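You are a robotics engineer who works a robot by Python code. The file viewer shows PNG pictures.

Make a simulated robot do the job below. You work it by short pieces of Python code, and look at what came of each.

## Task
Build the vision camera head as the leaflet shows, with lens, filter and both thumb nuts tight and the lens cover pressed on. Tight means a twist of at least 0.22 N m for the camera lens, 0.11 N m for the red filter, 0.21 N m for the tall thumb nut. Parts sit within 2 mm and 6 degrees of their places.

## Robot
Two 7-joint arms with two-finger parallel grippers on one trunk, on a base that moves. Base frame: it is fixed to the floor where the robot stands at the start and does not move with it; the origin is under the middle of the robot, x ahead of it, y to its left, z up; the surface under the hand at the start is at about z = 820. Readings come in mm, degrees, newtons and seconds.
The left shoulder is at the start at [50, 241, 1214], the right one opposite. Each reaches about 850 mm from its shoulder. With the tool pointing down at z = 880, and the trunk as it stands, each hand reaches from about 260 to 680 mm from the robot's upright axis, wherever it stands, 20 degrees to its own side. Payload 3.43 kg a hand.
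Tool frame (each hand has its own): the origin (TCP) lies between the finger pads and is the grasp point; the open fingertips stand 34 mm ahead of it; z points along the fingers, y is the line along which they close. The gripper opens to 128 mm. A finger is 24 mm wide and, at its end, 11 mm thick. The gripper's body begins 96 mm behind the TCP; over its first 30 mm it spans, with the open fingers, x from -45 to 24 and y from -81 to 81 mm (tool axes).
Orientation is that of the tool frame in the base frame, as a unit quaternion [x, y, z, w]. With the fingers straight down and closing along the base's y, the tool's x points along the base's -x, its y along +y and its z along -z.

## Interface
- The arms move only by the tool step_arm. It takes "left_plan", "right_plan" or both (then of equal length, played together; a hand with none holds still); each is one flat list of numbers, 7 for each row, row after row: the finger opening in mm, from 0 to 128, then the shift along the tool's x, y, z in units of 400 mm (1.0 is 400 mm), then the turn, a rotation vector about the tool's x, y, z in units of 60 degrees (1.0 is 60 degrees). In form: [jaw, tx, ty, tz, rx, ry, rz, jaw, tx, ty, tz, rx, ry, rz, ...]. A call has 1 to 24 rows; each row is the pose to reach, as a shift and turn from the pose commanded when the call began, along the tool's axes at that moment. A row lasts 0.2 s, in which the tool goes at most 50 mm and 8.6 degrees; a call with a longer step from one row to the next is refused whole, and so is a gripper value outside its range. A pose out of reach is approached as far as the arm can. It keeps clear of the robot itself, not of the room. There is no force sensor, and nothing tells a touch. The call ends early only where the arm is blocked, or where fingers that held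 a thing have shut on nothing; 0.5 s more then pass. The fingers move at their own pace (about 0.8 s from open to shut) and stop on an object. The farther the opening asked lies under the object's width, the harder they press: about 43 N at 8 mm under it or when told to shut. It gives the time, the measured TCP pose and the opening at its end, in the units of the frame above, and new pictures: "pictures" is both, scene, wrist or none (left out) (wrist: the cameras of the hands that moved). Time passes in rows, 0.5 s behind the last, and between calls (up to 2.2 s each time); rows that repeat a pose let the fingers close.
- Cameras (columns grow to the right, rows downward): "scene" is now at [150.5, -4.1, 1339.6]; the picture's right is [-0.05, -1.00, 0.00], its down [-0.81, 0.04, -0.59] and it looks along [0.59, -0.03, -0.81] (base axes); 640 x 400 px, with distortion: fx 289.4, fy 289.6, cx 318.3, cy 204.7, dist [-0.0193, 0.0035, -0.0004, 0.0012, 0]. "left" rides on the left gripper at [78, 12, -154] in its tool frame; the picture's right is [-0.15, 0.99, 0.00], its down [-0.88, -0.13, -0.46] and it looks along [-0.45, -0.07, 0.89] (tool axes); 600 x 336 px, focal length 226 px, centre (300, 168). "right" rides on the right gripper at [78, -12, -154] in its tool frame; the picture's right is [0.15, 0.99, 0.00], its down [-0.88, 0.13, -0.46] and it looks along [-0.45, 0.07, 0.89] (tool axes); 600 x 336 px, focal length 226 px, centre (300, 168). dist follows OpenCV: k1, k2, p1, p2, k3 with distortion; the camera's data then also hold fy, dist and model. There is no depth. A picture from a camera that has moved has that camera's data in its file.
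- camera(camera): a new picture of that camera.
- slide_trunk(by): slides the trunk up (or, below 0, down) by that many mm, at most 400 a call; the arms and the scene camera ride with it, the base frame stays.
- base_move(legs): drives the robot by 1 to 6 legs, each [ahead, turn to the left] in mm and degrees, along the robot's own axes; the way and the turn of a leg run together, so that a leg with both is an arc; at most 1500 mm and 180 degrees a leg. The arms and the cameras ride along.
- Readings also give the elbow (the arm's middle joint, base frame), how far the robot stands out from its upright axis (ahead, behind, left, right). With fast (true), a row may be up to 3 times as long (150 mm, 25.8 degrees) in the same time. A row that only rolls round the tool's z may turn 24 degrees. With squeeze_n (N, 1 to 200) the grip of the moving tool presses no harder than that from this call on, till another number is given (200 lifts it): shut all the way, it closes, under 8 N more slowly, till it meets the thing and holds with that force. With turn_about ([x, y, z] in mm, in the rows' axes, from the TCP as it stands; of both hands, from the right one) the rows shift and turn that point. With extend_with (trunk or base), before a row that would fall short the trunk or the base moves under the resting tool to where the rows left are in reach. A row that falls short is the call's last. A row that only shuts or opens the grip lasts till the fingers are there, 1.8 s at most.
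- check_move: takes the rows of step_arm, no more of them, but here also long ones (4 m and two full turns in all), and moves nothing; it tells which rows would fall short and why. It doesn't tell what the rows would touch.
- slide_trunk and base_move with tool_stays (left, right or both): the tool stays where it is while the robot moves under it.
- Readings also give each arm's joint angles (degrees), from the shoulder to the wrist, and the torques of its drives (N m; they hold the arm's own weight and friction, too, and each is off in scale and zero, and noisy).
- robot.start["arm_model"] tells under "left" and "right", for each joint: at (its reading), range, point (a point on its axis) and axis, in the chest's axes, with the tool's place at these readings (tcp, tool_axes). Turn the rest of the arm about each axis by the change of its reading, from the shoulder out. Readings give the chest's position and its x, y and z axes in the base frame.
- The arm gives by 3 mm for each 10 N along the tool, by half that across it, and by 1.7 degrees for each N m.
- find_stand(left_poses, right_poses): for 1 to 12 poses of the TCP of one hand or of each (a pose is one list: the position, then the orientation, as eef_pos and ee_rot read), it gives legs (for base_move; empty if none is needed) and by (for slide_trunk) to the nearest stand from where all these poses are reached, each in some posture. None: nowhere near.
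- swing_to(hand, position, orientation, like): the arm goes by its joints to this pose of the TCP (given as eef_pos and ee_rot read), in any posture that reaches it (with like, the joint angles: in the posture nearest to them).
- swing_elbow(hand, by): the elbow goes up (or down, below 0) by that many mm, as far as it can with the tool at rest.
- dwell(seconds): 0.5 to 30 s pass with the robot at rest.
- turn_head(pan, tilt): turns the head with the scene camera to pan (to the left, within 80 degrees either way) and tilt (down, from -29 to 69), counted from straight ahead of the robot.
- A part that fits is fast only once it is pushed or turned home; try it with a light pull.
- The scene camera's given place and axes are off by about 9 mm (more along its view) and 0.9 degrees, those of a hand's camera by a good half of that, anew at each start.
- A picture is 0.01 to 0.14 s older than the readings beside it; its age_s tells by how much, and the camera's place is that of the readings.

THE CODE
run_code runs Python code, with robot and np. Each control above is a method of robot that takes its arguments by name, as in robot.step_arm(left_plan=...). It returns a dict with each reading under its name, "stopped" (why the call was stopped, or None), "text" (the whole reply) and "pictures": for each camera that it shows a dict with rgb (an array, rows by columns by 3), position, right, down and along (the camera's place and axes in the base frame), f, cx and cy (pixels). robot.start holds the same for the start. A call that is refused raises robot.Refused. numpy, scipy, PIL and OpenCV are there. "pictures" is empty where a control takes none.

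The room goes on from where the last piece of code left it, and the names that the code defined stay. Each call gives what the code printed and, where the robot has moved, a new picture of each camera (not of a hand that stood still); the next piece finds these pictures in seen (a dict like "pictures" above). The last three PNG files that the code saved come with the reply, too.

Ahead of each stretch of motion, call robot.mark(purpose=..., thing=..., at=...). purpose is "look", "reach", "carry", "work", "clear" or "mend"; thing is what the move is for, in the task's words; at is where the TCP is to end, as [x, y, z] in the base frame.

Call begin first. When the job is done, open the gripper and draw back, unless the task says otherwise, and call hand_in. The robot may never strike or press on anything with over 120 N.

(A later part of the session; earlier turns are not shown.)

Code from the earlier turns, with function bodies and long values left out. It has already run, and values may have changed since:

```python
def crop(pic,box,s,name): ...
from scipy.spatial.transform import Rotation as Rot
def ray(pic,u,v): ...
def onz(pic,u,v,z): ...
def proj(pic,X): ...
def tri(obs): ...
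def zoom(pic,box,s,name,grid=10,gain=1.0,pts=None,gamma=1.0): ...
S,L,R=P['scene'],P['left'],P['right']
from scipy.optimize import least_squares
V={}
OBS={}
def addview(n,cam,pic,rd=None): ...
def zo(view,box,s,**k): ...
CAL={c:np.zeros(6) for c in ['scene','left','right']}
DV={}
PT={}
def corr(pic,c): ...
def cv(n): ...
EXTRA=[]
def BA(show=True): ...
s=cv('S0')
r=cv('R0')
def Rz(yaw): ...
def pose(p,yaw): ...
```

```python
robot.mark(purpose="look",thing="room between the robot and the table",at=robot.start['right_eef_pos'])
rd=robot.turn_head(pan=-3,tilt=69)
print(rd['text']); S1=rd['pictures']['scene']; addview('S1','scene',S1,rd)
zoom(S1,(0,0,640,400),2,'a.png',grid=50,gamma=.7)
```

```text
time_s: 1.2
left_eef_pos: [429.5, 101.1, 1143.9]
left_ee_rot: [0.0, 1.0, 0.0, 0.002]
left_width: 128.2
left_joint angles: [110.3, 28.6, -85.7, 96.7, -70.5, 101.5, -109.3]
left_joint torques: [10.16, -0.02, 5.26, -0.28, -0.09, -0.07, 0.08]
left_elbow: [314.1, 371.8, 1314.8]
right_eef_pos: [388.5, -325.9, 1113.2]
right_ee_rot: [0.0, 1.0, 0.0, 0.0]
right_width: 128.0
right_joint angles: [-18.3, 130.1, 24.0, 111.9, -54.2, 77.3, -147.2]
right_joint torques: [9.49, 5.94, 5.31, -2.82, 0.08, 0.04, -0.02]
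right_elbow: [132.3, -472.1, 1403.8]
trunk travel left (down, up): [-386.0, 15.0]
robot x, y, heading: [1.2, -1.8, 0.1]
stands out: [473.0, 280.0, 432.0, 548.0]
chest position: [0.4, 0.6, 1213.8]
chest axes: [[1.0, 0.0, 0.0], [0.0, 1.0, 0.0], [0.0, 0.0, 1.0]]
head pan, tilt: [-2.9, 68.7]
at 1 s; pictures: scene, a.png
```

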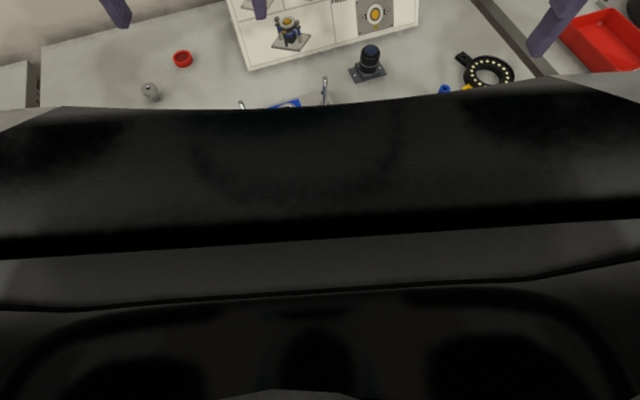

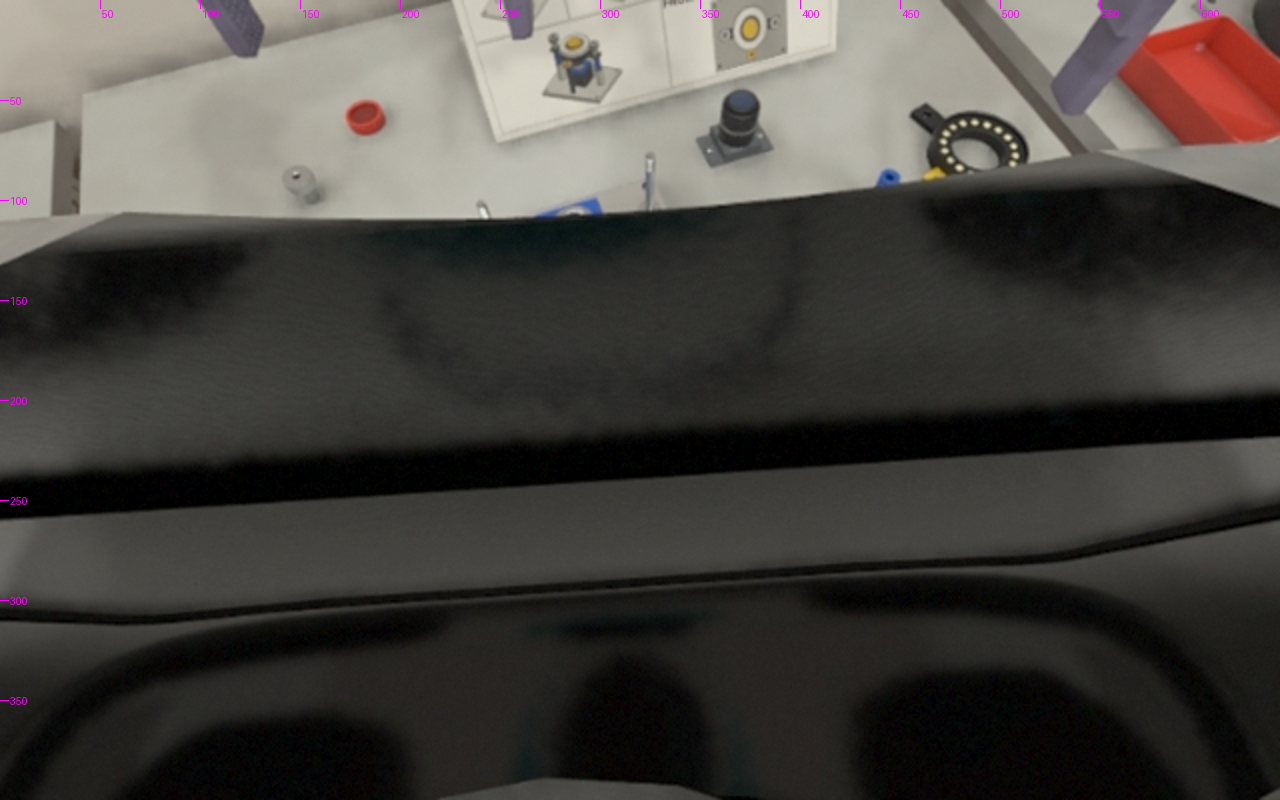

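```python
robot.mark(purpose="look",thing="parts on the table",at=robot.start['right_eef_pos'])
rd=robot.turn_head(pan=-3,tilt=54)
robot.mark(purpose="reach",thing="camera lens",at=[483.5,-326,1113])
rd=robot.base_move(legs=[[95,0]])
print(rd['text']); S2=rd['pictures']['scene']; addview('S2','scene',S2,rd)
print({a:b for a,b in S2.items() if a!='rgb'})
for c in ['left','right']:
    q=robot.camera(camera=c); print({a:b for a,b in q['pictures'][c].items() if a!='rgb'}); print(q['text'][:200])
    addview(c[0].upper()+'2',c,q['pictures'][c],rd)
```

```text
time_s: 3.8
left_eef_pos: [524.0, 102.2, 1144.0]
left_ee_rot: [0.0, 1.0, 0.0, 0.002]
left_width: 128.2
left_joint angles: [110.3, 28.6, -85.7, 96.7, -70.5, 101.5, -109.3]
left_joint torques: [10.73, 0.57, 5.33, -0.82, -0.05, -0.09, 0.08]
left_elbow: [408.1, 371.3, 1312.8]
right_eef_pos: [485.2, -326.7, 1112.4]
right_ee_rot: [0.0, 1.0, 0.0, 0.0]
right_width: 128.0
right_joint angles: [-18.3, 130.1, 24.0, 111.9, -54.2, 77.2, -147.2]
right_joint torques: [9.18, 5.72, 5.27, -2.92, 0.15, 0.11, -0.05]
right_elbow: [226.9, -473.6, 1402.7]
trunk travel left (down, up): [-386.0, 15.0]
robot x, y, heading: [97.7, 3.0, 0.0]
stands out: [474.0, 280.0, 432.0, 548.0]
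chest position: [95.5, 0.0, 1214.2]
chest axes: [[1.0, 0.0, -0.0007], [0.0, 1.0, 0.0], [0.0007, 0.0, 1.0]]
head pan, tilt: [-2.9, 54.1]
{'position': array([ 246.4,   -4.1, 1339.3]), 'right': array([-0.05, -1.  ,  0.  ]), 'down': array([-0.81,  0.04, -0.59]), 'along': array([ 0.58, -0.03, -0.81]), 'f': 289.4, 'cx': 318.3, 'cy': 204.7, 'fy': 289.6, 'dist': array([-0.02,  0.  , -0.  ,  0.  ,  0.  ]), 'model': 'radial', 'age_s': 0.035}
{'position': array([ 446.8,  112.9, 1296.4]), 'right': array([ 0.15,  0.99, -0.  ]), 'down': array([ 0.88, -0.13,  0.46]), 'along': array([ 0.45, -0.07, -0.89]), 'f': 226.1, 'cx': 300.0, 'cy': 168.0, 'age_s': 0.039}
taken
{'position': array([ 406.2, -339.4, 1265.9]), 'right': array([-0.15,  0.99,  0.  ]), 'down': array([0.88, 0.13, 0.45]), 'along': array([ 0.45,  0.07, -0.89]), 'f': 226.1, 'cx': 300.0, 'cy': 168.0, 'age_s': 0.028}
taken
at 4 s; pictures: scene, right, left
```

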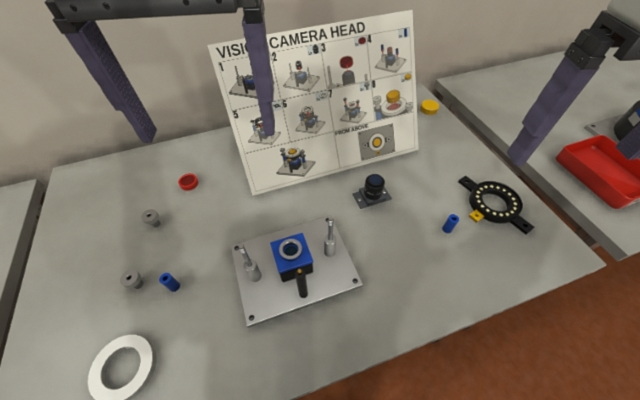

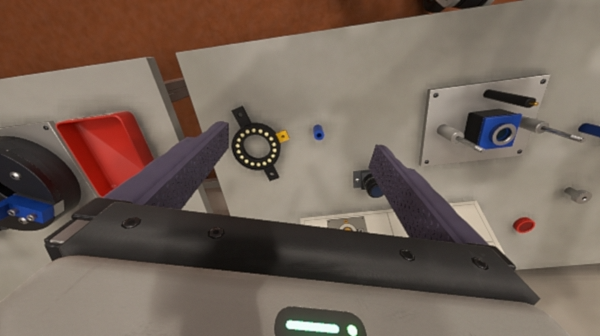

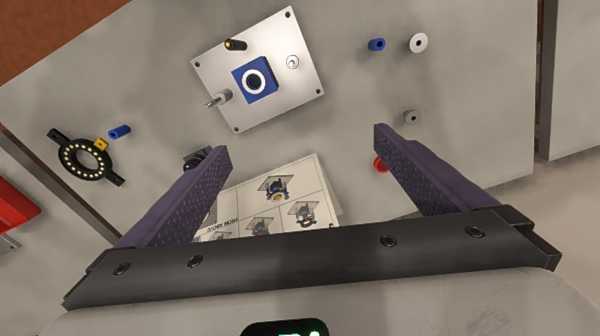

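```python
AM=robot.start['arm_model']
def FK(h,q,rd=None):
    m=AM[h];Rm=np.eye(3);t=np.zeros(3)
    for i in range(7):
        a=np.array(m['axis'][i]);a=a/np.linalg.norm(a);p=np.array(m['point'][i])
        Ri=Rot.from_rotvec(a*np.radians(q[i]-m['at'][i])).as_matrix()
        t=t+Rm@(p-Ri@p);Rm=Rm@Ri
    return Rm@np.array(m['tcp'])+t+CHEST, Rm@np.array(m['tool_axes']).T
CHEST=np.array([95.8,0.1,1213.9])
CMD={h:np.r_[np.array(AM[h]['tcp'])+CHEST,0.,128.] for h in ['left','right']}  # x y z yaw jaw
LOG=[]
def cost(a,b,v,w): return max(np.linalg.norm(b[:3]-a[:3])/v,abs(b[3]-a[3])/w,1e-6)
def path(h,wps,v=40,w=8.4,n=None,ease=1.0,smooth=.8):
    W=[CMD[h]]+[np.array(x[:5],float) for x in wps]
    vs=[(x[5] if len(x)>5 else v) for x in wps]
    c=np.r_[0,np.cumsum([cost(W[i],W[i+1],vs[i],w) for i in range(len(wps))])]
    T=c[-1]+2*ease
    if n is None: n=int(np.ceil(T))
    ts=np.arange(1,n+1)/n*T-ease
    k=np.linspace(-ease,ease,21);W=np.array(W)
    rows=np.array([[np.interp(t+k,c,W[:,j]).mean() for j in range(5)] for t in ts]);rows[-1]=W[-1]
    return rows
def plan(h,rows):
    c=CMD[h];A=Rz(c[3]).as_matrix();out=[]
    for r in rows:
        d=A.T@(np.array(r[:3])-c[:3])/400
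        out+=[float(np.clip(r[4],0,128)),*map(float,d),0.,0.,float(-(r[3]-c[3])/60)]
    return out
def yawof(q):
    A=Rot.from_quat(q).as_matrix() if len(np.shape(q))==1 else q
    return np.degrees(np.arctan2(-A[1,0],-A[0,0])),np.degrees(A[:2,2])
def wrap(a): return (a+180)%360-180
def rep(h,rd):
    c=CMD[h];p,A=FK(h,rd[h+'_joint angles']);y,t=yawof(rd[h+'_ee_rot']);y2,t2=yawof(A)
    print(h[0],'cmd',c,'rd',np.array(rd[h+'_eef_pos'])-c[:3],'fk',p-c[:3],'dyaw %.2f %.2f'%(wrap(y-c[3]),wrap(y2-c[3])),'tilt',t,t2,'w',rd[h+'_width'],'\n    q',rd[h+'_joint angles'],'tq',rd[h+'_joint torques'],rd['stopped'] or '')
def run(left=None,right=None,pics='none',check=False,quiet=False,**kw):
    global RD
    rows={h:np.array(r,float) for h,r in [('left',left),('right',right)] if r is not None}
    n=max(len(r) for r in rows.values())
    rows={h:np.vstack([r]+[r[-1:]]*(n-len(r))) for h,r in rows.items()}
    if check:
        idx=np.unique(np.linspace(0,n-1,min(n,24)).round().astype(int))
        print(n,robot.check_move(**{h+'_plan':plan(h,r[idx]) for h,r in rows.items()})['text']);return
    for i in range(0,n,24):
        rd=robot.step_arm(**{h+'_plan':plan(h,r[i:i+24]) for h,r in rows.items()},pictures=pics,**kw)
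        for h,r in rows.items(): CMD[h]=r[i:i+24][-1].copy()
        rd['cmd']={h:c.copy() for h,c in CMD.items()};rd['chest']=CHEST.copy();LOG.append(rd);RD=rd
        if not quiet or rd['stopped']:
            for h in rows: rep(h,rd)
        if rd['stopped'] or 'short' in rd['text']: print(rd['text']); raise RuntimeError('stopped')
    return rd
rl=path('left',[(640,245,1080,120,90),(705,273,960,185,70)])
rr=path('right',[(610,-165,1020,12,85),(635,-145,950,16,70)],v=25)
print(len(rl),len(rr))
run(rl,rr,check=True)
zoom(V['S2']['pic'],(220,165,400,330),8,'a.png')
zoom(V['L2']['pic'],(180,0,440,180),6,'b.png')
zoom(V['R2']['pic'],(410,65,600,240),7,'c.png')
```

```text
25 15
25 right hand would fall short: row 10, 11, 12, 13, 14, 15, 16, 17, 18, 19, 20, 21, 22, 23, 24 (row 10: joint 1, 2 at its end (1 is at the shoulder); short by 4.0 mm and 0.0 degrees; another posture of the arm reaches the last pose; with extend_with the robot looks for a place from which the rows are in reach)
at 4 s; pictures: scene, a.png, b.png, c.png
```

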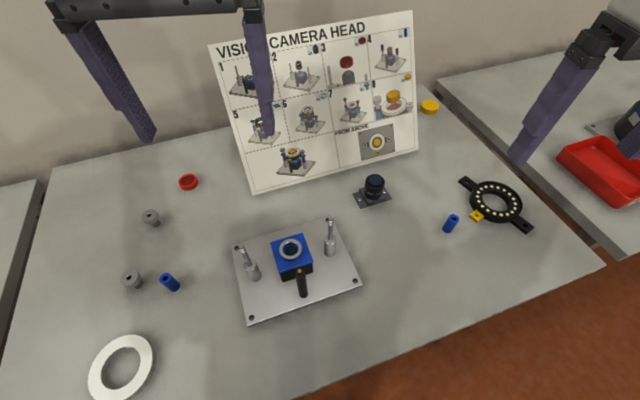

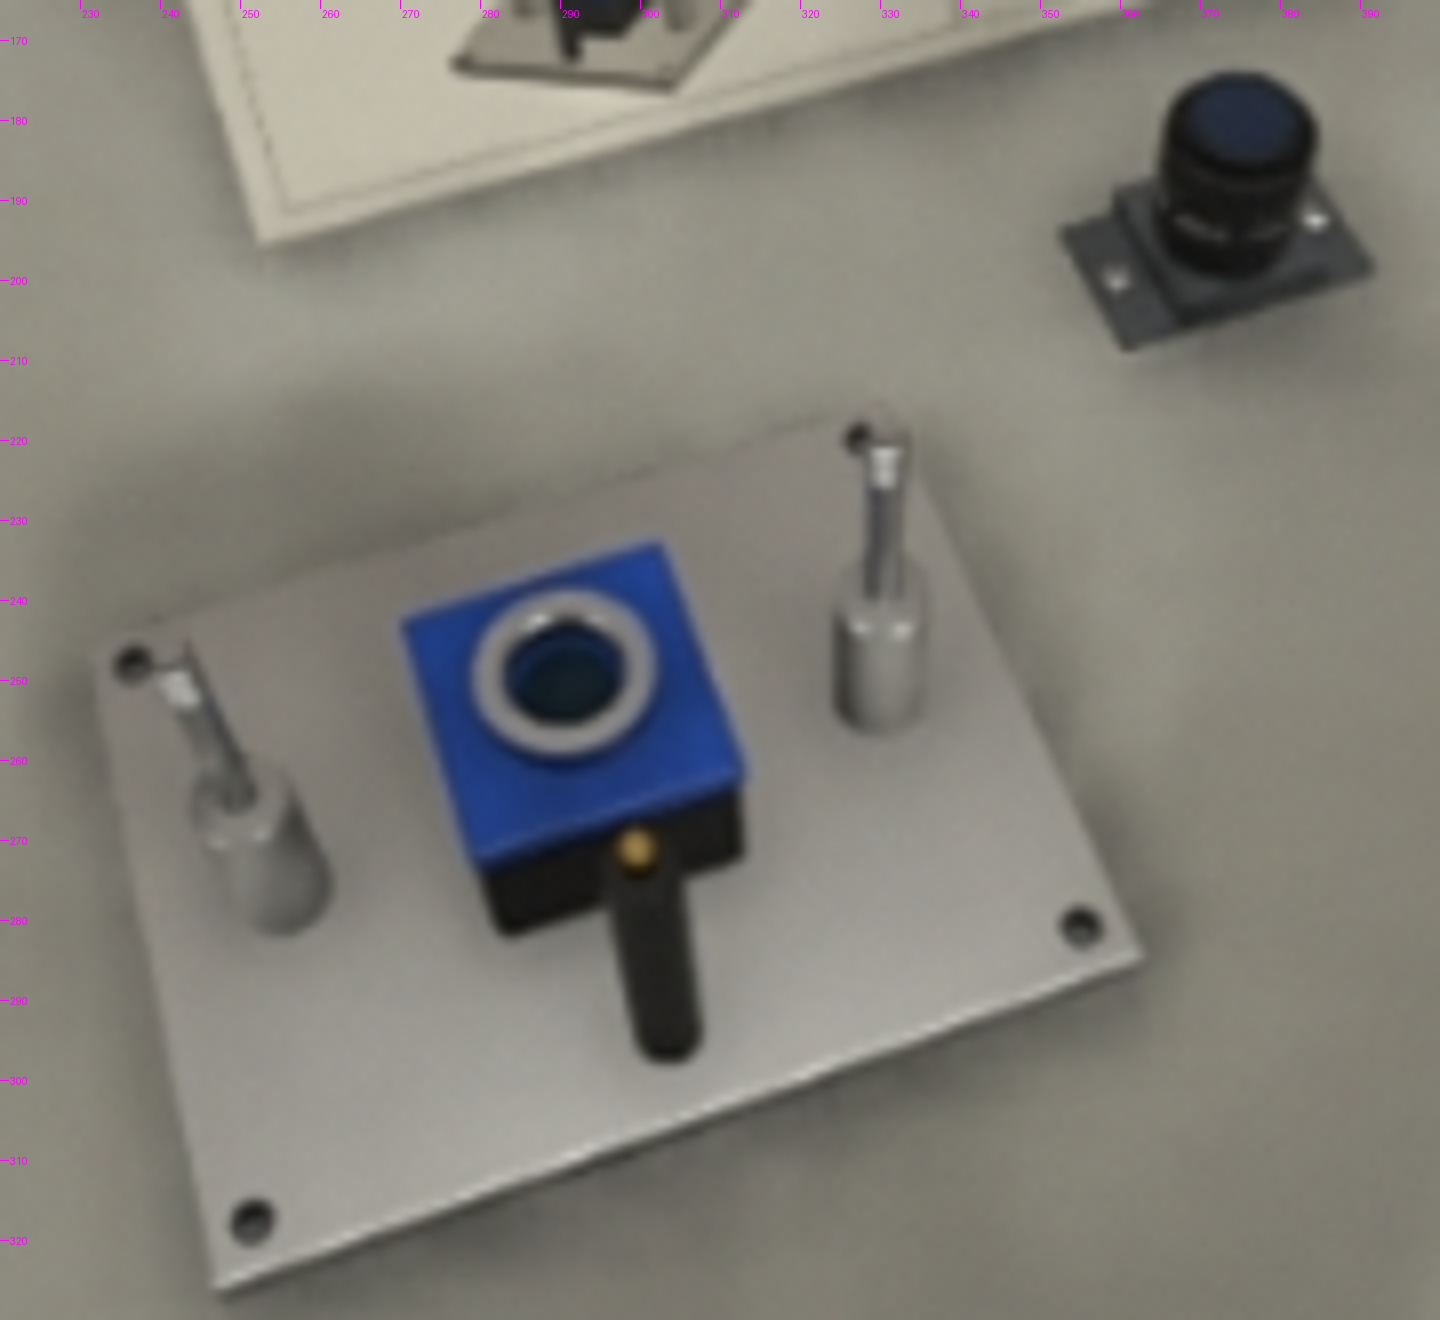

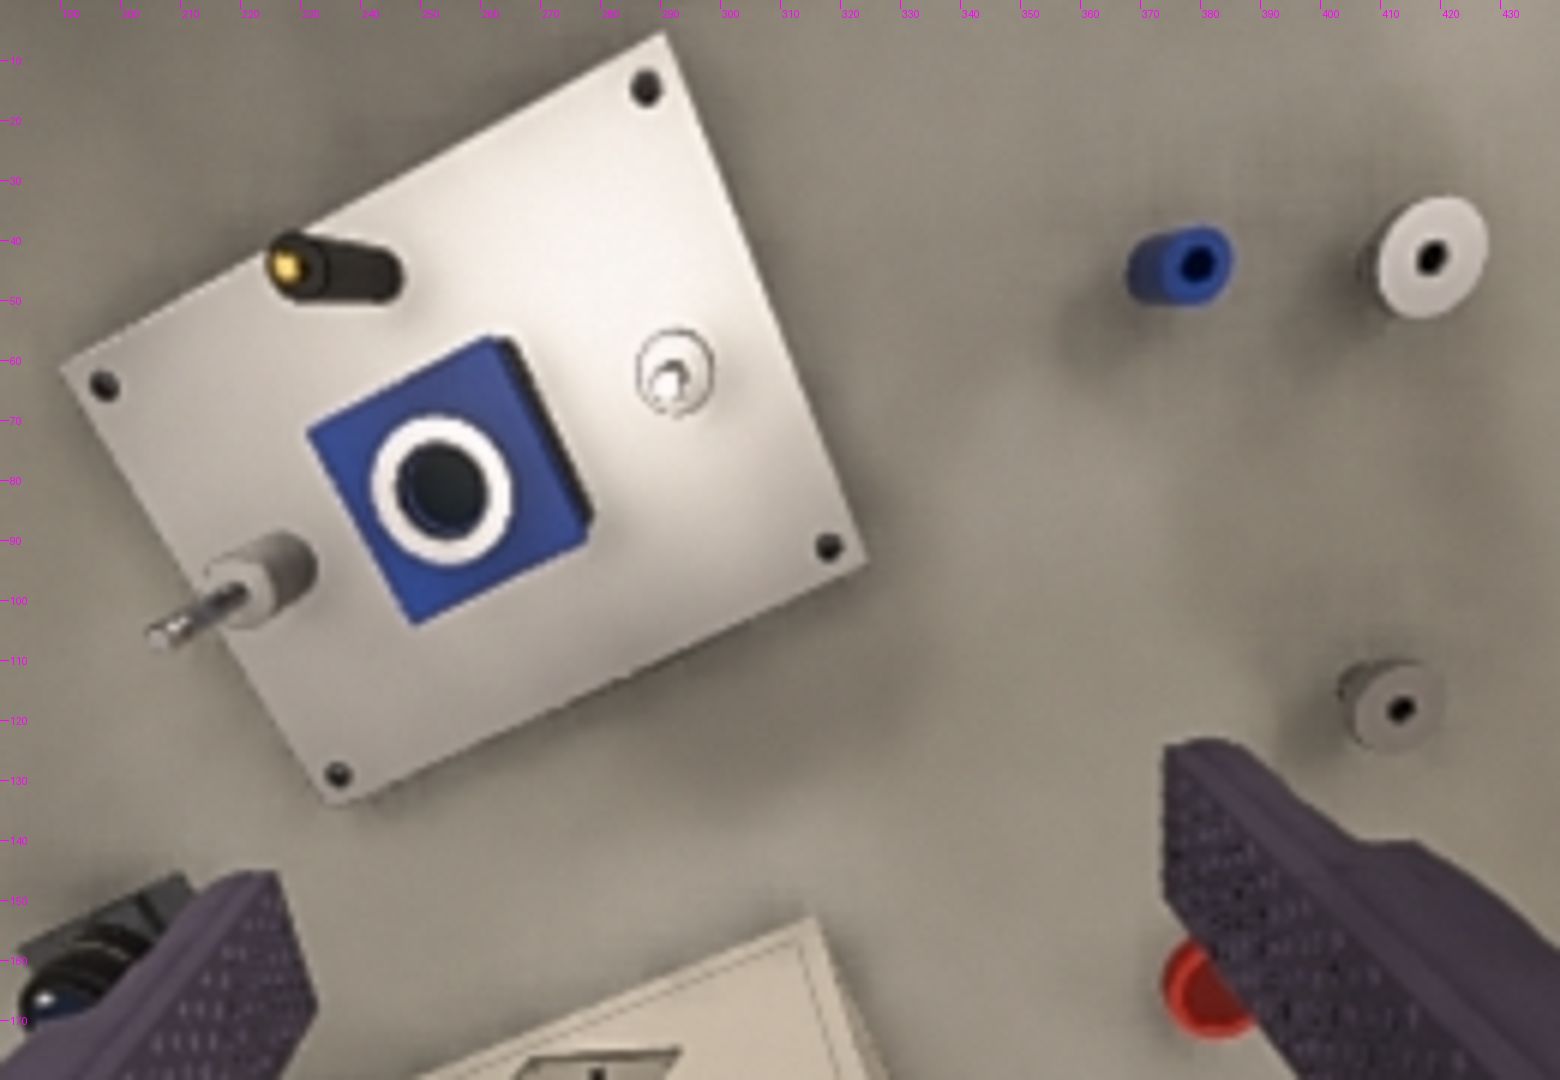

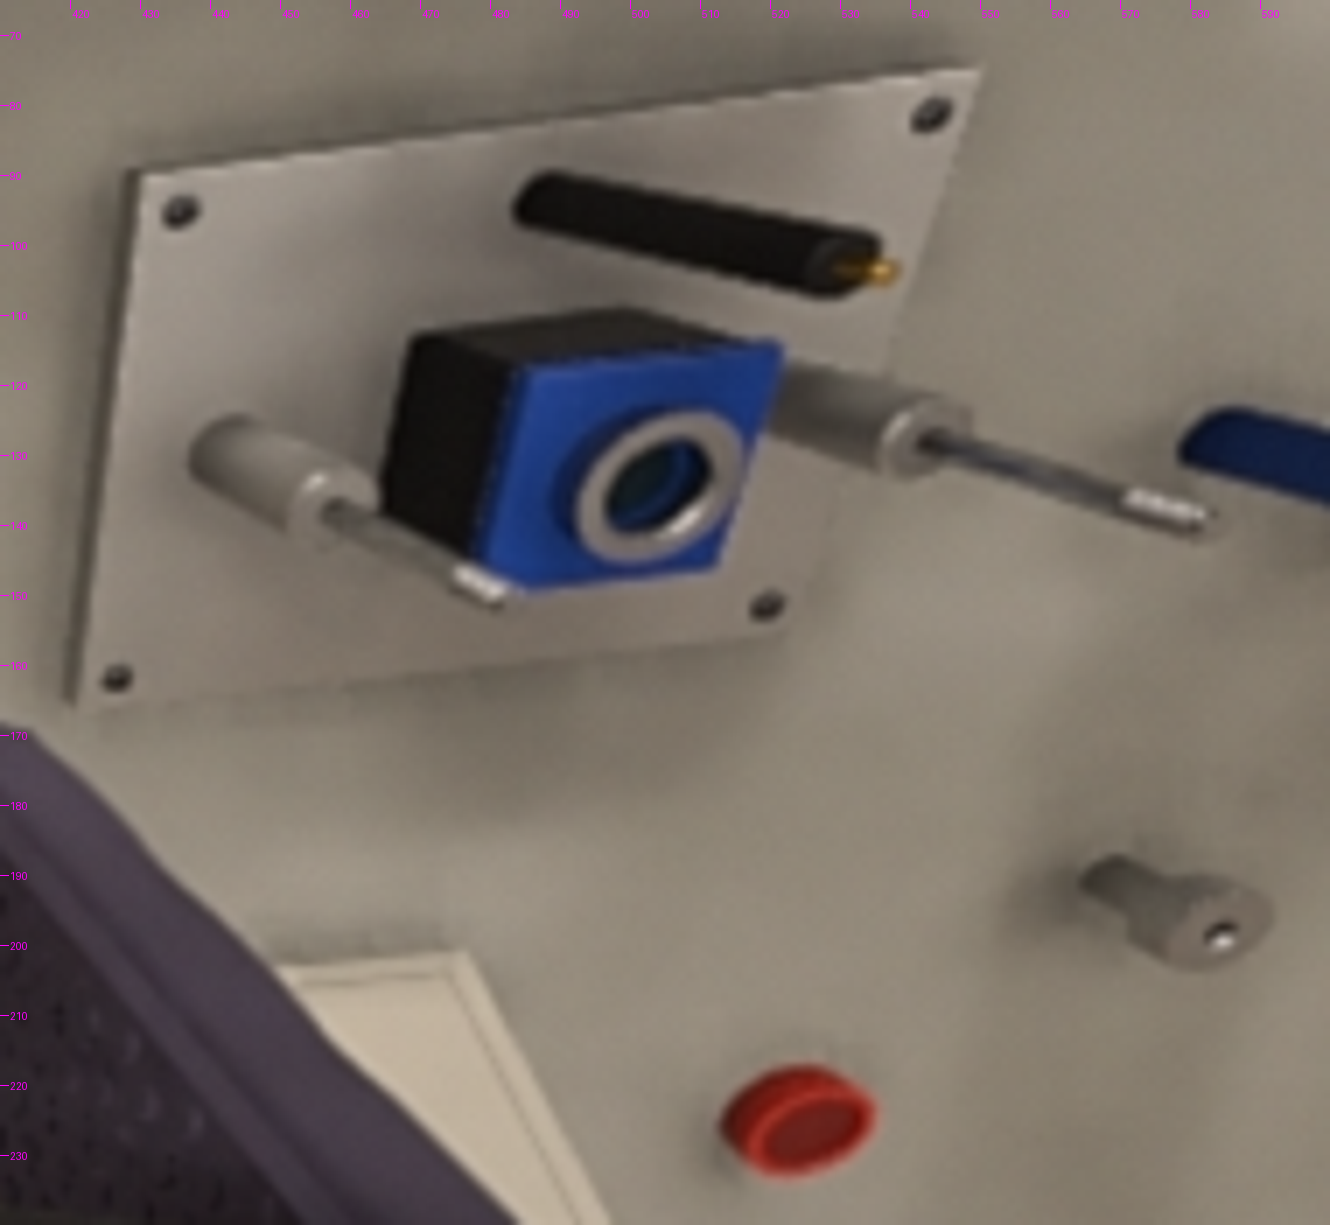

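```python
zo('S2',(220,165),8,hFL=(133,664),hNL=(253,1222),hNR=(1081,926),mount=(565,671),bFL=(400,622),bFR=(660,539),bNR=(748,771),bNL=(472,863),pin=(636,847),scL=(1117,279),scR=(1316,218),leafL=(261,246),lensT=(1243,121))
zo('L2',(180,0),6,hFL=(828,547),hNL=(646,88),hNR=(104,386),hFR=(338,775),mount=(442,490),bFL=(588,541),bFR=(414,627),bNR=(306,433),bNL=(492,335),pin=(285,267),stL=(667,385),stR=(159,637),leafL=(813,917),nut2=(1432,257),nut1=(1402,709),spL=(1197,264))
zo('R2',(410,65),7,hFL=(767,606),hNL=(931,114),hNR=(181,211),hFR=(117,678),mount=(659,486),bFL=(717,570),bNR=(524,369),bNL=(787,341),pin=(891,271),stL=(1207,522),nut1=(1222,934),leafL=(467,950),filt=(813,1132))
BA()
def FKall(h,q):
    m=AM[h];Rm=np.eye(3);t=np.zeros(3);ps=[];ax=[]
    for i in range(7):
        a=np.array(m['axis'][i]);a=a/np.linalg.norm(a);p=np.array(m['point'][i])
        ps.append(Rm@p+t+CHEST);ax.append(Rm@a)
        Ri=Rot.from_rotvec(a*np.radians(q[i]-m['at'][i])).as_matrix()
        t=t+Rm@(p-Ri@p);Rm=Rm@Ri
    return np.array(ps),np.array(ax)
def IK(h,p,yaw,q0,w=.02):
    rg=np.array(AM[h]['range']);Rt=Rz(yaw).as_matrix();q0=np.array(q0,float)
    rg[6]=[-400,400]
    def f(q):
        a,B=FK(h,q);return np.r_[a-p,np.degrees(Rot.from_matrix(B@Rt.T).as_rotvec())*5,(q-q0)*w]
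    s=least_squares(f,np.clip(q0,rg[:,0]+1,rg[:,1]-1),bounds=(rg[:,0],rg[:,1]))
    return s.x,np.linalg.norm(s.fun[:6]),FKall(h,s.x)[0][3]
for s3 in (85,-85):
  for s5 in (70,-70):
    for s6 in (90,-90):
        print(s3,s5,s6,*IK('right',(545,-250,1060),8,[90,30,s3,90,s5,s6,-140]))
```

```text
cost 28.473834898428024 252 123
scene [ 5.56  6.2   8.4   0.41 -0.32  1.17] [2.31 2.47 2.96 0.25 0.23 0.21]
left [ 0.7  -0.27 -1.31  0.07 -0.01  0.12] [2.26 2.13 2.82 0.21 0.22 0.2 ]
right [ 0.47  1.83 -1.34  0.31 -0.09 -0.16] [2.29 2.21 2.84 0.23 0.22 0.19]
bFL [498.86  66.56 879.8 ] [2.72 2.64 3.6 ] S0:0.3 L0:0.2 R0:0.2 S2:0.2 L2:0.1 R2:0.2
bFR [515.85   9.14 878.5 ] [2.74 2.55 3.61] S0:0.1 L0:0.1 R0:0.2 S2:0.3 L2:0.1
bNL [441.46  50.42 879.51] [2.64 2.59 3.54] S0:0.6 L0:0.8 R0:0.2 S2:0.3 L2:0.3 R2:0.0
bNR [458.31  -7.77 878.14] [2.63 2.51 3.51] S0:0.1 L0:0.2 R0:0.1 S2:0.0 L2:0.1 R2:0.5
earF [ 648.88 -364.72  830.4 ] [4.26 3.2  5.28] S0:0.2 R0:0.2
earN [ 528.18 -439.32  827.75] [3.67 3.54 5.46] S0:0.1 R0:0.1
filt [702.16 270.92 831.22] [3.82 3.72 4.61] S0:0.2 L0:0.1 R2:0.2
hFL [519.1  139.13 830.91] [2.92 2.95 3.99] S0:0.1 L0:0.1 R0:0.1 S2:0.2 L2:0.2 R2:0.1
hFR [570.49 -42.26 830.89] [2.94 2.65 3.96] L0:0.2 L2:0.2 R2:0.0
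hNL [385.95 101.31 831.07] [2.74 2.79 3.82] S0:0.0 L0:0.0 R0:0.3 S2:0.1 L2:0.1 R2:0.0
hNR [437.46 -79.92 831.29] [2.7  2.55 3.73] S0:0.1 L0:0.3 R0:0.3 S2:0.1 L2:0.1 R2:0.1
leafL [652.1  118.81 824.47] [3.33 3.03 4.24] S0:0.1 L0:0.4 S2:0.3 L2:0.2 R2:0.1
mount [478.11  29.52 890.24] [2.65 2.54 3.5 ] S0:0.2 L0:0.2 R0:0.3 S2:0.1 L2:0.0 R2:0.2
nut1 [594.86 319.56 853.05] [3.34 3.81 4.43] S0:0.0 R0:0.2 L2:0.2 R2:0.2
nut2 [462.09 318.36 852.77] [3.   3.63 4.27] S0:0.1 L0:0.3 R0:0.0 L2:0.2
pin [420.56  12.93 929.3 ] [2.51 2.42 3.27] S0:0.3 L0:0.3 R0:0.6 S2:0.3 L2:0.2 R2:0.4
scL [ 622.43 -116.32  822.62] [3.23 2.69 4.15] S0:0.3 L0:0.2 R0:0.1 S2:0.2
scR [ 639.34 -174.61  822.45] [3.5  2.73 4.4 ] S0:0.3 R0:0.5 S2:0.2
spL [453.54 249.64 858.49] [2.88 3.24 4.03] S0:0.1 L0:0.1 R0:0.0 L2:0.1
spR [ 537.12 -283.51  858.76] [3.2  2.72 4.36] S0:0.2 R0:0.2
stL [458.71  98.84 943.39] [2.58 2.55 3.32] S0:0.4 L0:0.2 R0:0.3 L2:0.2 R2:0.3
stR [497.84 -40.21 943.56] [2.57 2.38 3.27] S0:0.2 R0:0.0 L2:0.2
tab [ 559.82 -351.13  828.09] [3.56 3.04 4.97] S0:0.1 R0:0.1
85 70 90 [ 140.42  -23.    147.     98.62   45.02   65.62 -227.92] 33.9849611260708 [ 343.36 -130.02 1426.35]
85 70 -90 [  90.12  -23.     74.88   73.89  -86.83 -115.    -58.72] 107.57316805414077 [ 438.73 -137.84 1219.64]
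85 -70 90 [  75.97   46.91  -56.07  103.87  -94.19  115.   -134.83] 0.018996434513204544 [ 365.73 -456.16 1170.49]
85 -70 -90 [ 140.43  -23.    147.     98.63 -134.98  -65.62  -47.93] 33.889146633788215 [ 343.33 -130.02 1426.38]
-85 70 90 [ 130.33   45.37 -128.27  103.87  -64.87   77.5  -141.67] 0.016467996692509854 [ 328.42 -450.66 1352.62]
-85 70 -90 [  89.98   51.11  -74.91  103.86   93.67 -104.64 -314.78] 0.021014655413740167 [ 355.5  -470.23 1219.06]
-85 -70 90 [  98.88   52.03  -86.46  103.87  -82.1    98.87 -135.37] 0.0036605192930626177 [ 349.63 -473.18 1247.  ]
-85 -70 -90 [ -36.01  147.     29.67  103.89  -48.88   63.42 -151.36] 0.047885306359604335 [ 315.93 -401.56 1418.38]
at 4 s; pictures: none, as the robot has not moved
```

```python
q0=np.array(rd['right_joint angles'])
q1,e,el=IK('right',(635,-145,960),16,[100,35,-90,80,-79,85,-136]);print(q1,e,el)
for t in np.linspace(0,1,11):
    p,A=FK('right',q0+(q1-q0)*t);print(p,A[:,2])
for p,y in [((635,-145,882),16),((478,30,1000),16),((478,30,950),45),((498,-40,1010),16),((537,-283,875),16),((589,-402,857),16)]:
    print(p,*IK('right',p,y,q1))
```

```text
[  92.91   26.93  -97.92   78.13  -86.1    84.07 -145.18] 0.0018085110320319266 [ 430.95 -363.8  1225.61]
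[ 484.99 -326.49 1113.02] [ 0.  0. -1.]
[ 486.96 -390.02 1111.55] [ 0.08  0.09 -0.99]
[ 484.13 -430.61 1087.82] [ 0.13  0.2  -0.97]
[ 486.91 -442.2  1048.7 ] [ 0.15  0.32 -0.94]
[ 499.81 -424.15 1005.3 ] [ 0.13  0.42 -0.9 ]
[ 521.06 -381.25  968.07] [ 0.09  0.5  -0.86]
[ 545.31 -322.72  943.09] [ 0.01  0.54 -0.84]
[ 567.75 -260.07  931.18] [-0.07  0.51 -0.86]
[ 587.45 -204.65  930.14] [-0.11  0.4  -0.91]
[ 608.04 -165.    938.71] [-0.1   0.23 -0.97]
[ 635. -145.  960.] [ 0.  0. -1.]
(635, -145, 882) [  85.65   25.43 -101.05   75.22  -90.56   76.5  -145.76] 0.0009728457613432732 [ 433.1  -356.42 1188.17]
(478, 30, 1000) [  98.27    8.8   -94.66   98.29  -82.38   85.51 -107.15] 0.0064820179571129085 [ 452.22 -268.79 1256.82]
(478, 30, 950) [  92.27    8.53  -97.37   98.2   -88.78   82.71 -135.55] 0.003282042927709116 [ 455.19 -267.41 1223.57]
(498, -40, 1010) [  99.5    21.14  -94.81  104.08  -81.74   86.55 -113.68] 0.0062265032118141005 [ 438.36 -334.26 1261.15]
(537, -283, 875) [  86.66   56.06 -104.66  104.12  -96.27   73.58 -146.79] 0.006609958217527219 [ 334.39 -487.43 1197.81]
(589, -402, 857) [  84.05   58.95 -103.67   81.97  -90.5    70.98 -172.52] 0.005137765407099294 [ 320.95 -496.64 1190.88]
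at 4 s; pictures: none, as the robot has not moved
```

```python
robot.mark(purpose="reach",thing="camera lens",at=[634,-145,884])
q1,e,el=IK('right',(632,-146,1000),16,[100,30,-95,80,-82,85,-140])
rd=robot.swing_to(hand='right',position=[632,-146,1000],orientation=[float(a) for a in Rz(16).as_quat()],like=[float(a) for a in q1])
print(rd['text'])
CMD['right']=np.array([632,-146,1000,16,128.]);rep('right',rd)
```

```text
time_s: 8.4
left_eef_pos: [524.2, 101.1, 1143.3]
left_ee_rot: [0.0, 1.0, 0.0, 0.002]
left_width: 128.2
left_joint angles: [110.3, 28.6, -85.6, 96.6, -70.5, 101.5, -109.3]
left_joint torques: [10.27, 0.42, 4.72, -0.52, -0.19, -0.17, 0.09]
left_elbow: [407.6, 376.5, 1314.3]
right_eef_pos: [632.5, -145.2, 1000.2]
right_ee_rot: [-0.139, 0.99, 0.0, 0.0]
right_width: 128.0
right_joint angles: [96.5, 27.5, -96.3, 78.9, -83.7, 87.9, -145.0]
right_joint torques: [16.64, 0.0, 6.93, -0.15, 0.01, -0.04, 0.06]
right_elbow: [428.9, -365.0, 1244.9]
trunk travel left (down, up): [-386.0, 15.0]
robot x, y, heading: [98.2, 3.0, 0.0]
stands out: [584.0, 280.0, 432.0, 432.0]
chest position: [95.3, -0.1, 1214.2]
chest axes: [[1.0, 0.0, 0.0001], [0.0, 1.0, 0.0001], [-0.0001, -0.0001, 1.0]]
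head pan, tilt: [-2.9, 54.1]
r cmd [ 632. -146. 1000.   16.  128.] rd [0.5 0.8 0.2] fk [ 0.57 -0.14 -0.95] dyaw -0.02 -0.03 tilt [0. 0.] [-0.02  0.  ] w 128.0 
    q [96.5, 27.5, -96.3, 78.9, -83.7, 87.9, -145.0] tq [16.64, 0.0, 6.93, -0.15, 0.01, -0.04, 0.06]
at 8 s; pictures: scene, right
```

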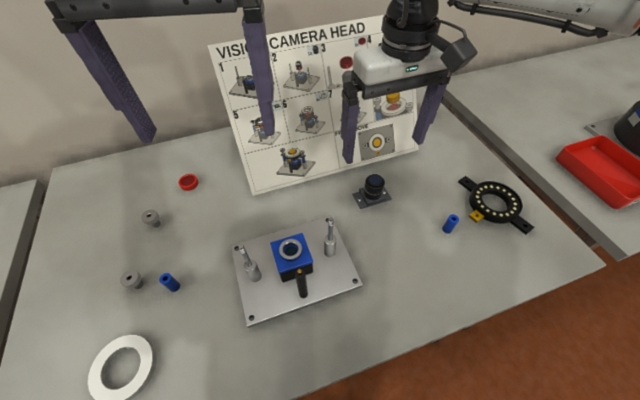

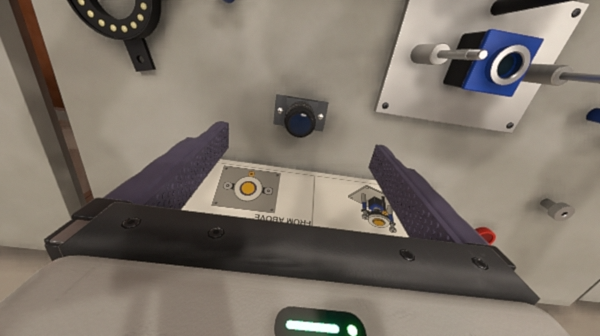

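```python
from scipy.ndimage import map_coordinates, gaussian_filter
NOM={}
for h,pic in (('left',L),('right',R)):
    A=np.array(AM[h]['tool_axes']).T
    B=A.T@np.c_[pic['right'],pic['down'],pic['along']];u,_,vt=np.linalg.svd(B)
    NOM[h]=(np.array([78,12 if h=='left' else -12,-154.]),u@vt);print(NOM[h])
def handpic(h,pic,p,A):
    q=dict(pic);q['given']=pic.get('given',pic['position']);q['position']=p+A@NOM[h][0];q['right'],q['down'],q['along']=(A@NOM[h][1]).T;q['tcp']=p;q['A']=A;return q
def hv(n,h,pic=None,rd=None):
    pic=pic or seen[h];rd=rd or RD
    p,A=FK(h,rd[h+'_joint angles']);c=rd['cmd'][h] if 'cmd' in rd else CMD[h]
    Am=Rot.concatenate([Rot.from_matrix(A),Rot.from_quat(rd[h+'_ee_rot'])]).mean().as_matrix()
    addview(n,h,handpic(h,pic,(p+c[:3])/2,Am),rd);V[n]['cmd']=c.copy();V[n]['fk']=p
for n,h,ch in (('L0','left',[0,0,1213.9]),('R0','right',[0,0,1213.9]),('L2','left',CHEST),('R2','right',CHEST)):
    V[n]['pic']=handpic(h,V[n]['pic'],np.array(AM[h]['tcp'])+ch,np.array(AM[h]['tool_axes']).T)
RD=rd;hv('R3','right');S3=seen['scene']
def samp(img,uv):
    return np.stack([map_coordinates(img[...,c].astype(float),[uv[...,1]-.5,uv[...,0]-.5],order=3,mode='nearest') for c in range(3)],-1)
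def findedge(img,uv,nrm,w,srch):
    s=np.arange(-srch-.5,srch+.51,.1);a=samp(img,uv[:,None]+nrm[:,None]*s[None,:,None])
    g=a[:,10:]-a[:,:-10];s=s[5:-5]
    g=np.linalg.norm(g,axis=2)/1.73 if w is None else g@np.array(w,float)
    i=g.argmax(1);ok=(i>0)&(i<len(s)-1)
    return uv+nrm*s[i][:,None],g.max(1)*ok
LUM=np.ones(3)/3
def circ(c,r,a): a=np.radians(a);return np.array(c)+r*np.c_[np.cos(a),np.sin(a),0*a]
def arc(q,c,r,a0=0,a1=360,n=40):
    # angle 0 = towards the camera ; returns points and outward offsets
    b=np.degrees(np.arctan2(q['position'][1]-c[1],q['position'][0]-c[0]));a=b+np.linspace(a0,a1,n,endpoint=(a1-a0)<360)
    return circ(c,r,a),circ(c,r,a+1),circ(c,r+.1,a)
def side(q,c,r,z0,z1,sg,n=12):
    d=q['position'][:2]-np.array(c[:2]);a=np.degrees(np.arctan2(d[1],d[0])+sg*np.arccos(min(1,r/np.linalg.norm(d))))
    z=np.c_[np.zeros((n,2)),np.linspace(z0,z1,n)];p=circ([c[0],c[1],0],r,np.array([a]))+z
    return p,p+[0,0,.1],circ([c[0],c[1],0],r+.1,np.array([a]))+z
def fit(model,x0,srch=(2.5,1.5,1.2),prior=None,thr=4):
    # model(x)-> list of (cam,(pts,tan,out),colour weights outward)
    x=np.array(x0,float)
    for sr in srch:
        D=[]
        for q,(p,t,o),w in model(x):
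            uv=np.atleast_2d(proj(q,p));T=np.atleast_2d(proj(q,t))-uv;n=np.c_[T[:,1],-T[:,0]];n/=np.linalg.norm(n,axis=1)[:,None]
            n*=np.sign(((np.atleast_2d(proj(q,o))-uv)*n).sum(1))[:,None]
            e,g=findedge(q['rgb'],uv,n,w,sr);H,W=q['rgb'].shape[:2]
            ok=(g>thr)&(uv[:,0]>2)&(uv[:,0]<W-2)&(uv[:,1]>2)&(uv[:,1]<H-2);D.append((e,n,ok))
        def f(x):
            r=[(((np.atleast_2d(proj(q,p[0]))-e)*n).sum(1))[ok] for (q,p,w),(e,n,ok) in zip(model(x),D)]
            if prior: r.append(np.atleast_1d(prior(x)))
            return np.concatenate(r)
        s=least_squares(f,x,loss='cauchy',f_scale=.3);x=s.x
    global FITINFO
    try: sd=np.sqrt(np.diag(np.linalg.inv(s.jac.T@s.jac)))*.3
    except: sd=None
    FITINFO=dict(n=len(s.fun),med=round(float(np.median(abs(s.fun))),2),sd=sd)
    return x
def over(model,x,q,name,s=None,m=12,gamma=1.):
    pts=np.vstack([np.atleast_2d(proj(a,p[0])) for a,p,w in model(x) if a['rgb'] is q['rgb']])
    b=tuple(int(v) for v in np.r_[pts.min(0)-m,pts.max(0)+m]);s=s or max(2,min(14,900//max(b[2]-b[0],b[3]-b[1])))
    zoom(q,b,s,name,pts=pts,gamma=gamma)
FEAT={'hFL':(5,LUM),'hFR':(5,LUM),'hNL':(5,LUM),'hNR':(5,LUM),'mount':(20,[-.5,-.5,0])}
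def auto(view,names,srch=(3,2,1.2)):
    q=cv(view)
    for n in names:
        r,w=FEAT[n];c=PT[n]
        x=fit(lambda x:[(q,arc(q,[x[0],x[1],c[2]],x[2]),w)],[c[0],c[1],r],srch=srch,prior=lambda x:(x[2]-r)*.5)
        uv=proj(q,[x[0],x[1],c[2]]);print(view,n,uv,'d',x[:2]-c[:2],'r %.2f'%x[2],FITINFO['n'],FITINFO['med'])
        OBS[view][n]=tuple(uv)
for v in ['S0','L0','R0','S2','L2','R2']: auto(v,[n for n in FEAT if n in OBS[v]])
auto('R3',['hFL','hFR','hNL','mount'])
zoom(V['R3']['pic'],(265,85,340,150),12,'a.png',gamma=.6)
zoom(V['R3']['pic'],(370,0,600,140),6,'b.png')
zoom(V['R3']['pic']['rgb'][::-1,::-1],(195,95,405,180),7,'c.png',grid=0)
```

```text
(array([  78.,   12., -154.]), array([[-0.15, -0.88, -0.45],
       [ 0.99, -0.13, -0.07],
       [-0.  , -0.46,  0.89]]))
(array([  78.,  -12., -154.]), array([[ 0.15, -0.88, -0.45],
       [ 0.99,  0.13,  0.07],
       [ 0.  , -0.46,  0.89]]))
S0 hFL [241.6  208.77] d [-0.72 -0.22] r 4.82 41 0.09
S0 hNL [255.35 265.43] d [-0.56 -0.21] r 4.65 41 0.09
S0 hNR [348.65 235.25] d [-0.56 -0.06] r 4.59 41 0.02
S0 mount [290.34 204.12] d [0.28 0.02] r 19.31 40 0.09
L0 hFL [322.94 136.82] d [0.92 1.36] r 4.40 41 0.02
L0 hFR [247.79 168.57] d [0.81 1.91] r 4.46 41 0.09
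L0 hNL [296.27  74.25] d [1.14 1.52] r 4.28 41 0.08
L0 hNR [213.69 114.55] d [0.64 1.77] r 4.59 41 0.1
L0 mount [265.84 135.48] d [1.61 1.34] r 19.37 41 0.1
R0 hFL [494.84 189.98] d [-0.19  0.75] r 4.72 41 0.1
R0 hNL [512.57 131.98] d [0.31 0.85] r 4.60 41 0.11
R0 hNR [416.16 143.09] d [0.11 0.25] r 4.53 41 0.09
R0 mount [476.32 181.71] d [0.61 0.39] r 19.24 37 0.1
S2 hFL [236.76 248.27] d [-0.5   0.01] r 4.85 41 0.09
S2 hNL [251.59 317.87] d [-0.42  0.01] r 4.60 41 0.01
S2 hNR [355.21 281.09] d [-0.67  0.12] r 4.61 41 0.01
S2 mount [290.54 248.7 ] d [0.58 0.12] r 19.37 41 0.09
L2 hFL [318.15  91.16] d [-0.72  1.93] r 4.38 41 0.09
L2 hFR [236.41 129.06] d [-1.08  2.13] r 4.61 41 0.02
L2 hNL [287.71  14.74] d [-0.74  2.02] r 4.36 41 0.1
L2 hNR [197.46  64.37] d [-0.75  2.14] r 4.40 41 0.09
L2 mount [253.65  82.01] d [-0.1   1.64] r 19.53 41 0.1
R2 hFL [519.65 151.58] d [1.93 0.92] r 4.75 40 0.09
R2 hFR [426.83 161.91] d [1.82 0.77] r 4.50 41 0.09
R2 hNL [543.09  81.46] d [1.88 1.12] r 4.69 41 0.09
R2 hNR [435.79  95.27] d [1.76 0.36] r 4.49 41 0.09
R2 mount [504.37 134.88] d [2.49 1.42] r 19.49 40 0.06
R3 hFL [509.96 125.45] d [ 0.64 -0.05] r 4.82 41 0.1
R3 hFR [385.36 105.62] d [ 0.73 -0.62] r 4.56 41 0.02
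R3 hNL [576.04  12.89] d [0.26 0.36] r 4.77 41 0.11
R3 mount [510.29  65.74] d [1.02 0.25] r 19.53 41 0.1
at 8 s; pictures: a.png, b.png, c.png
```

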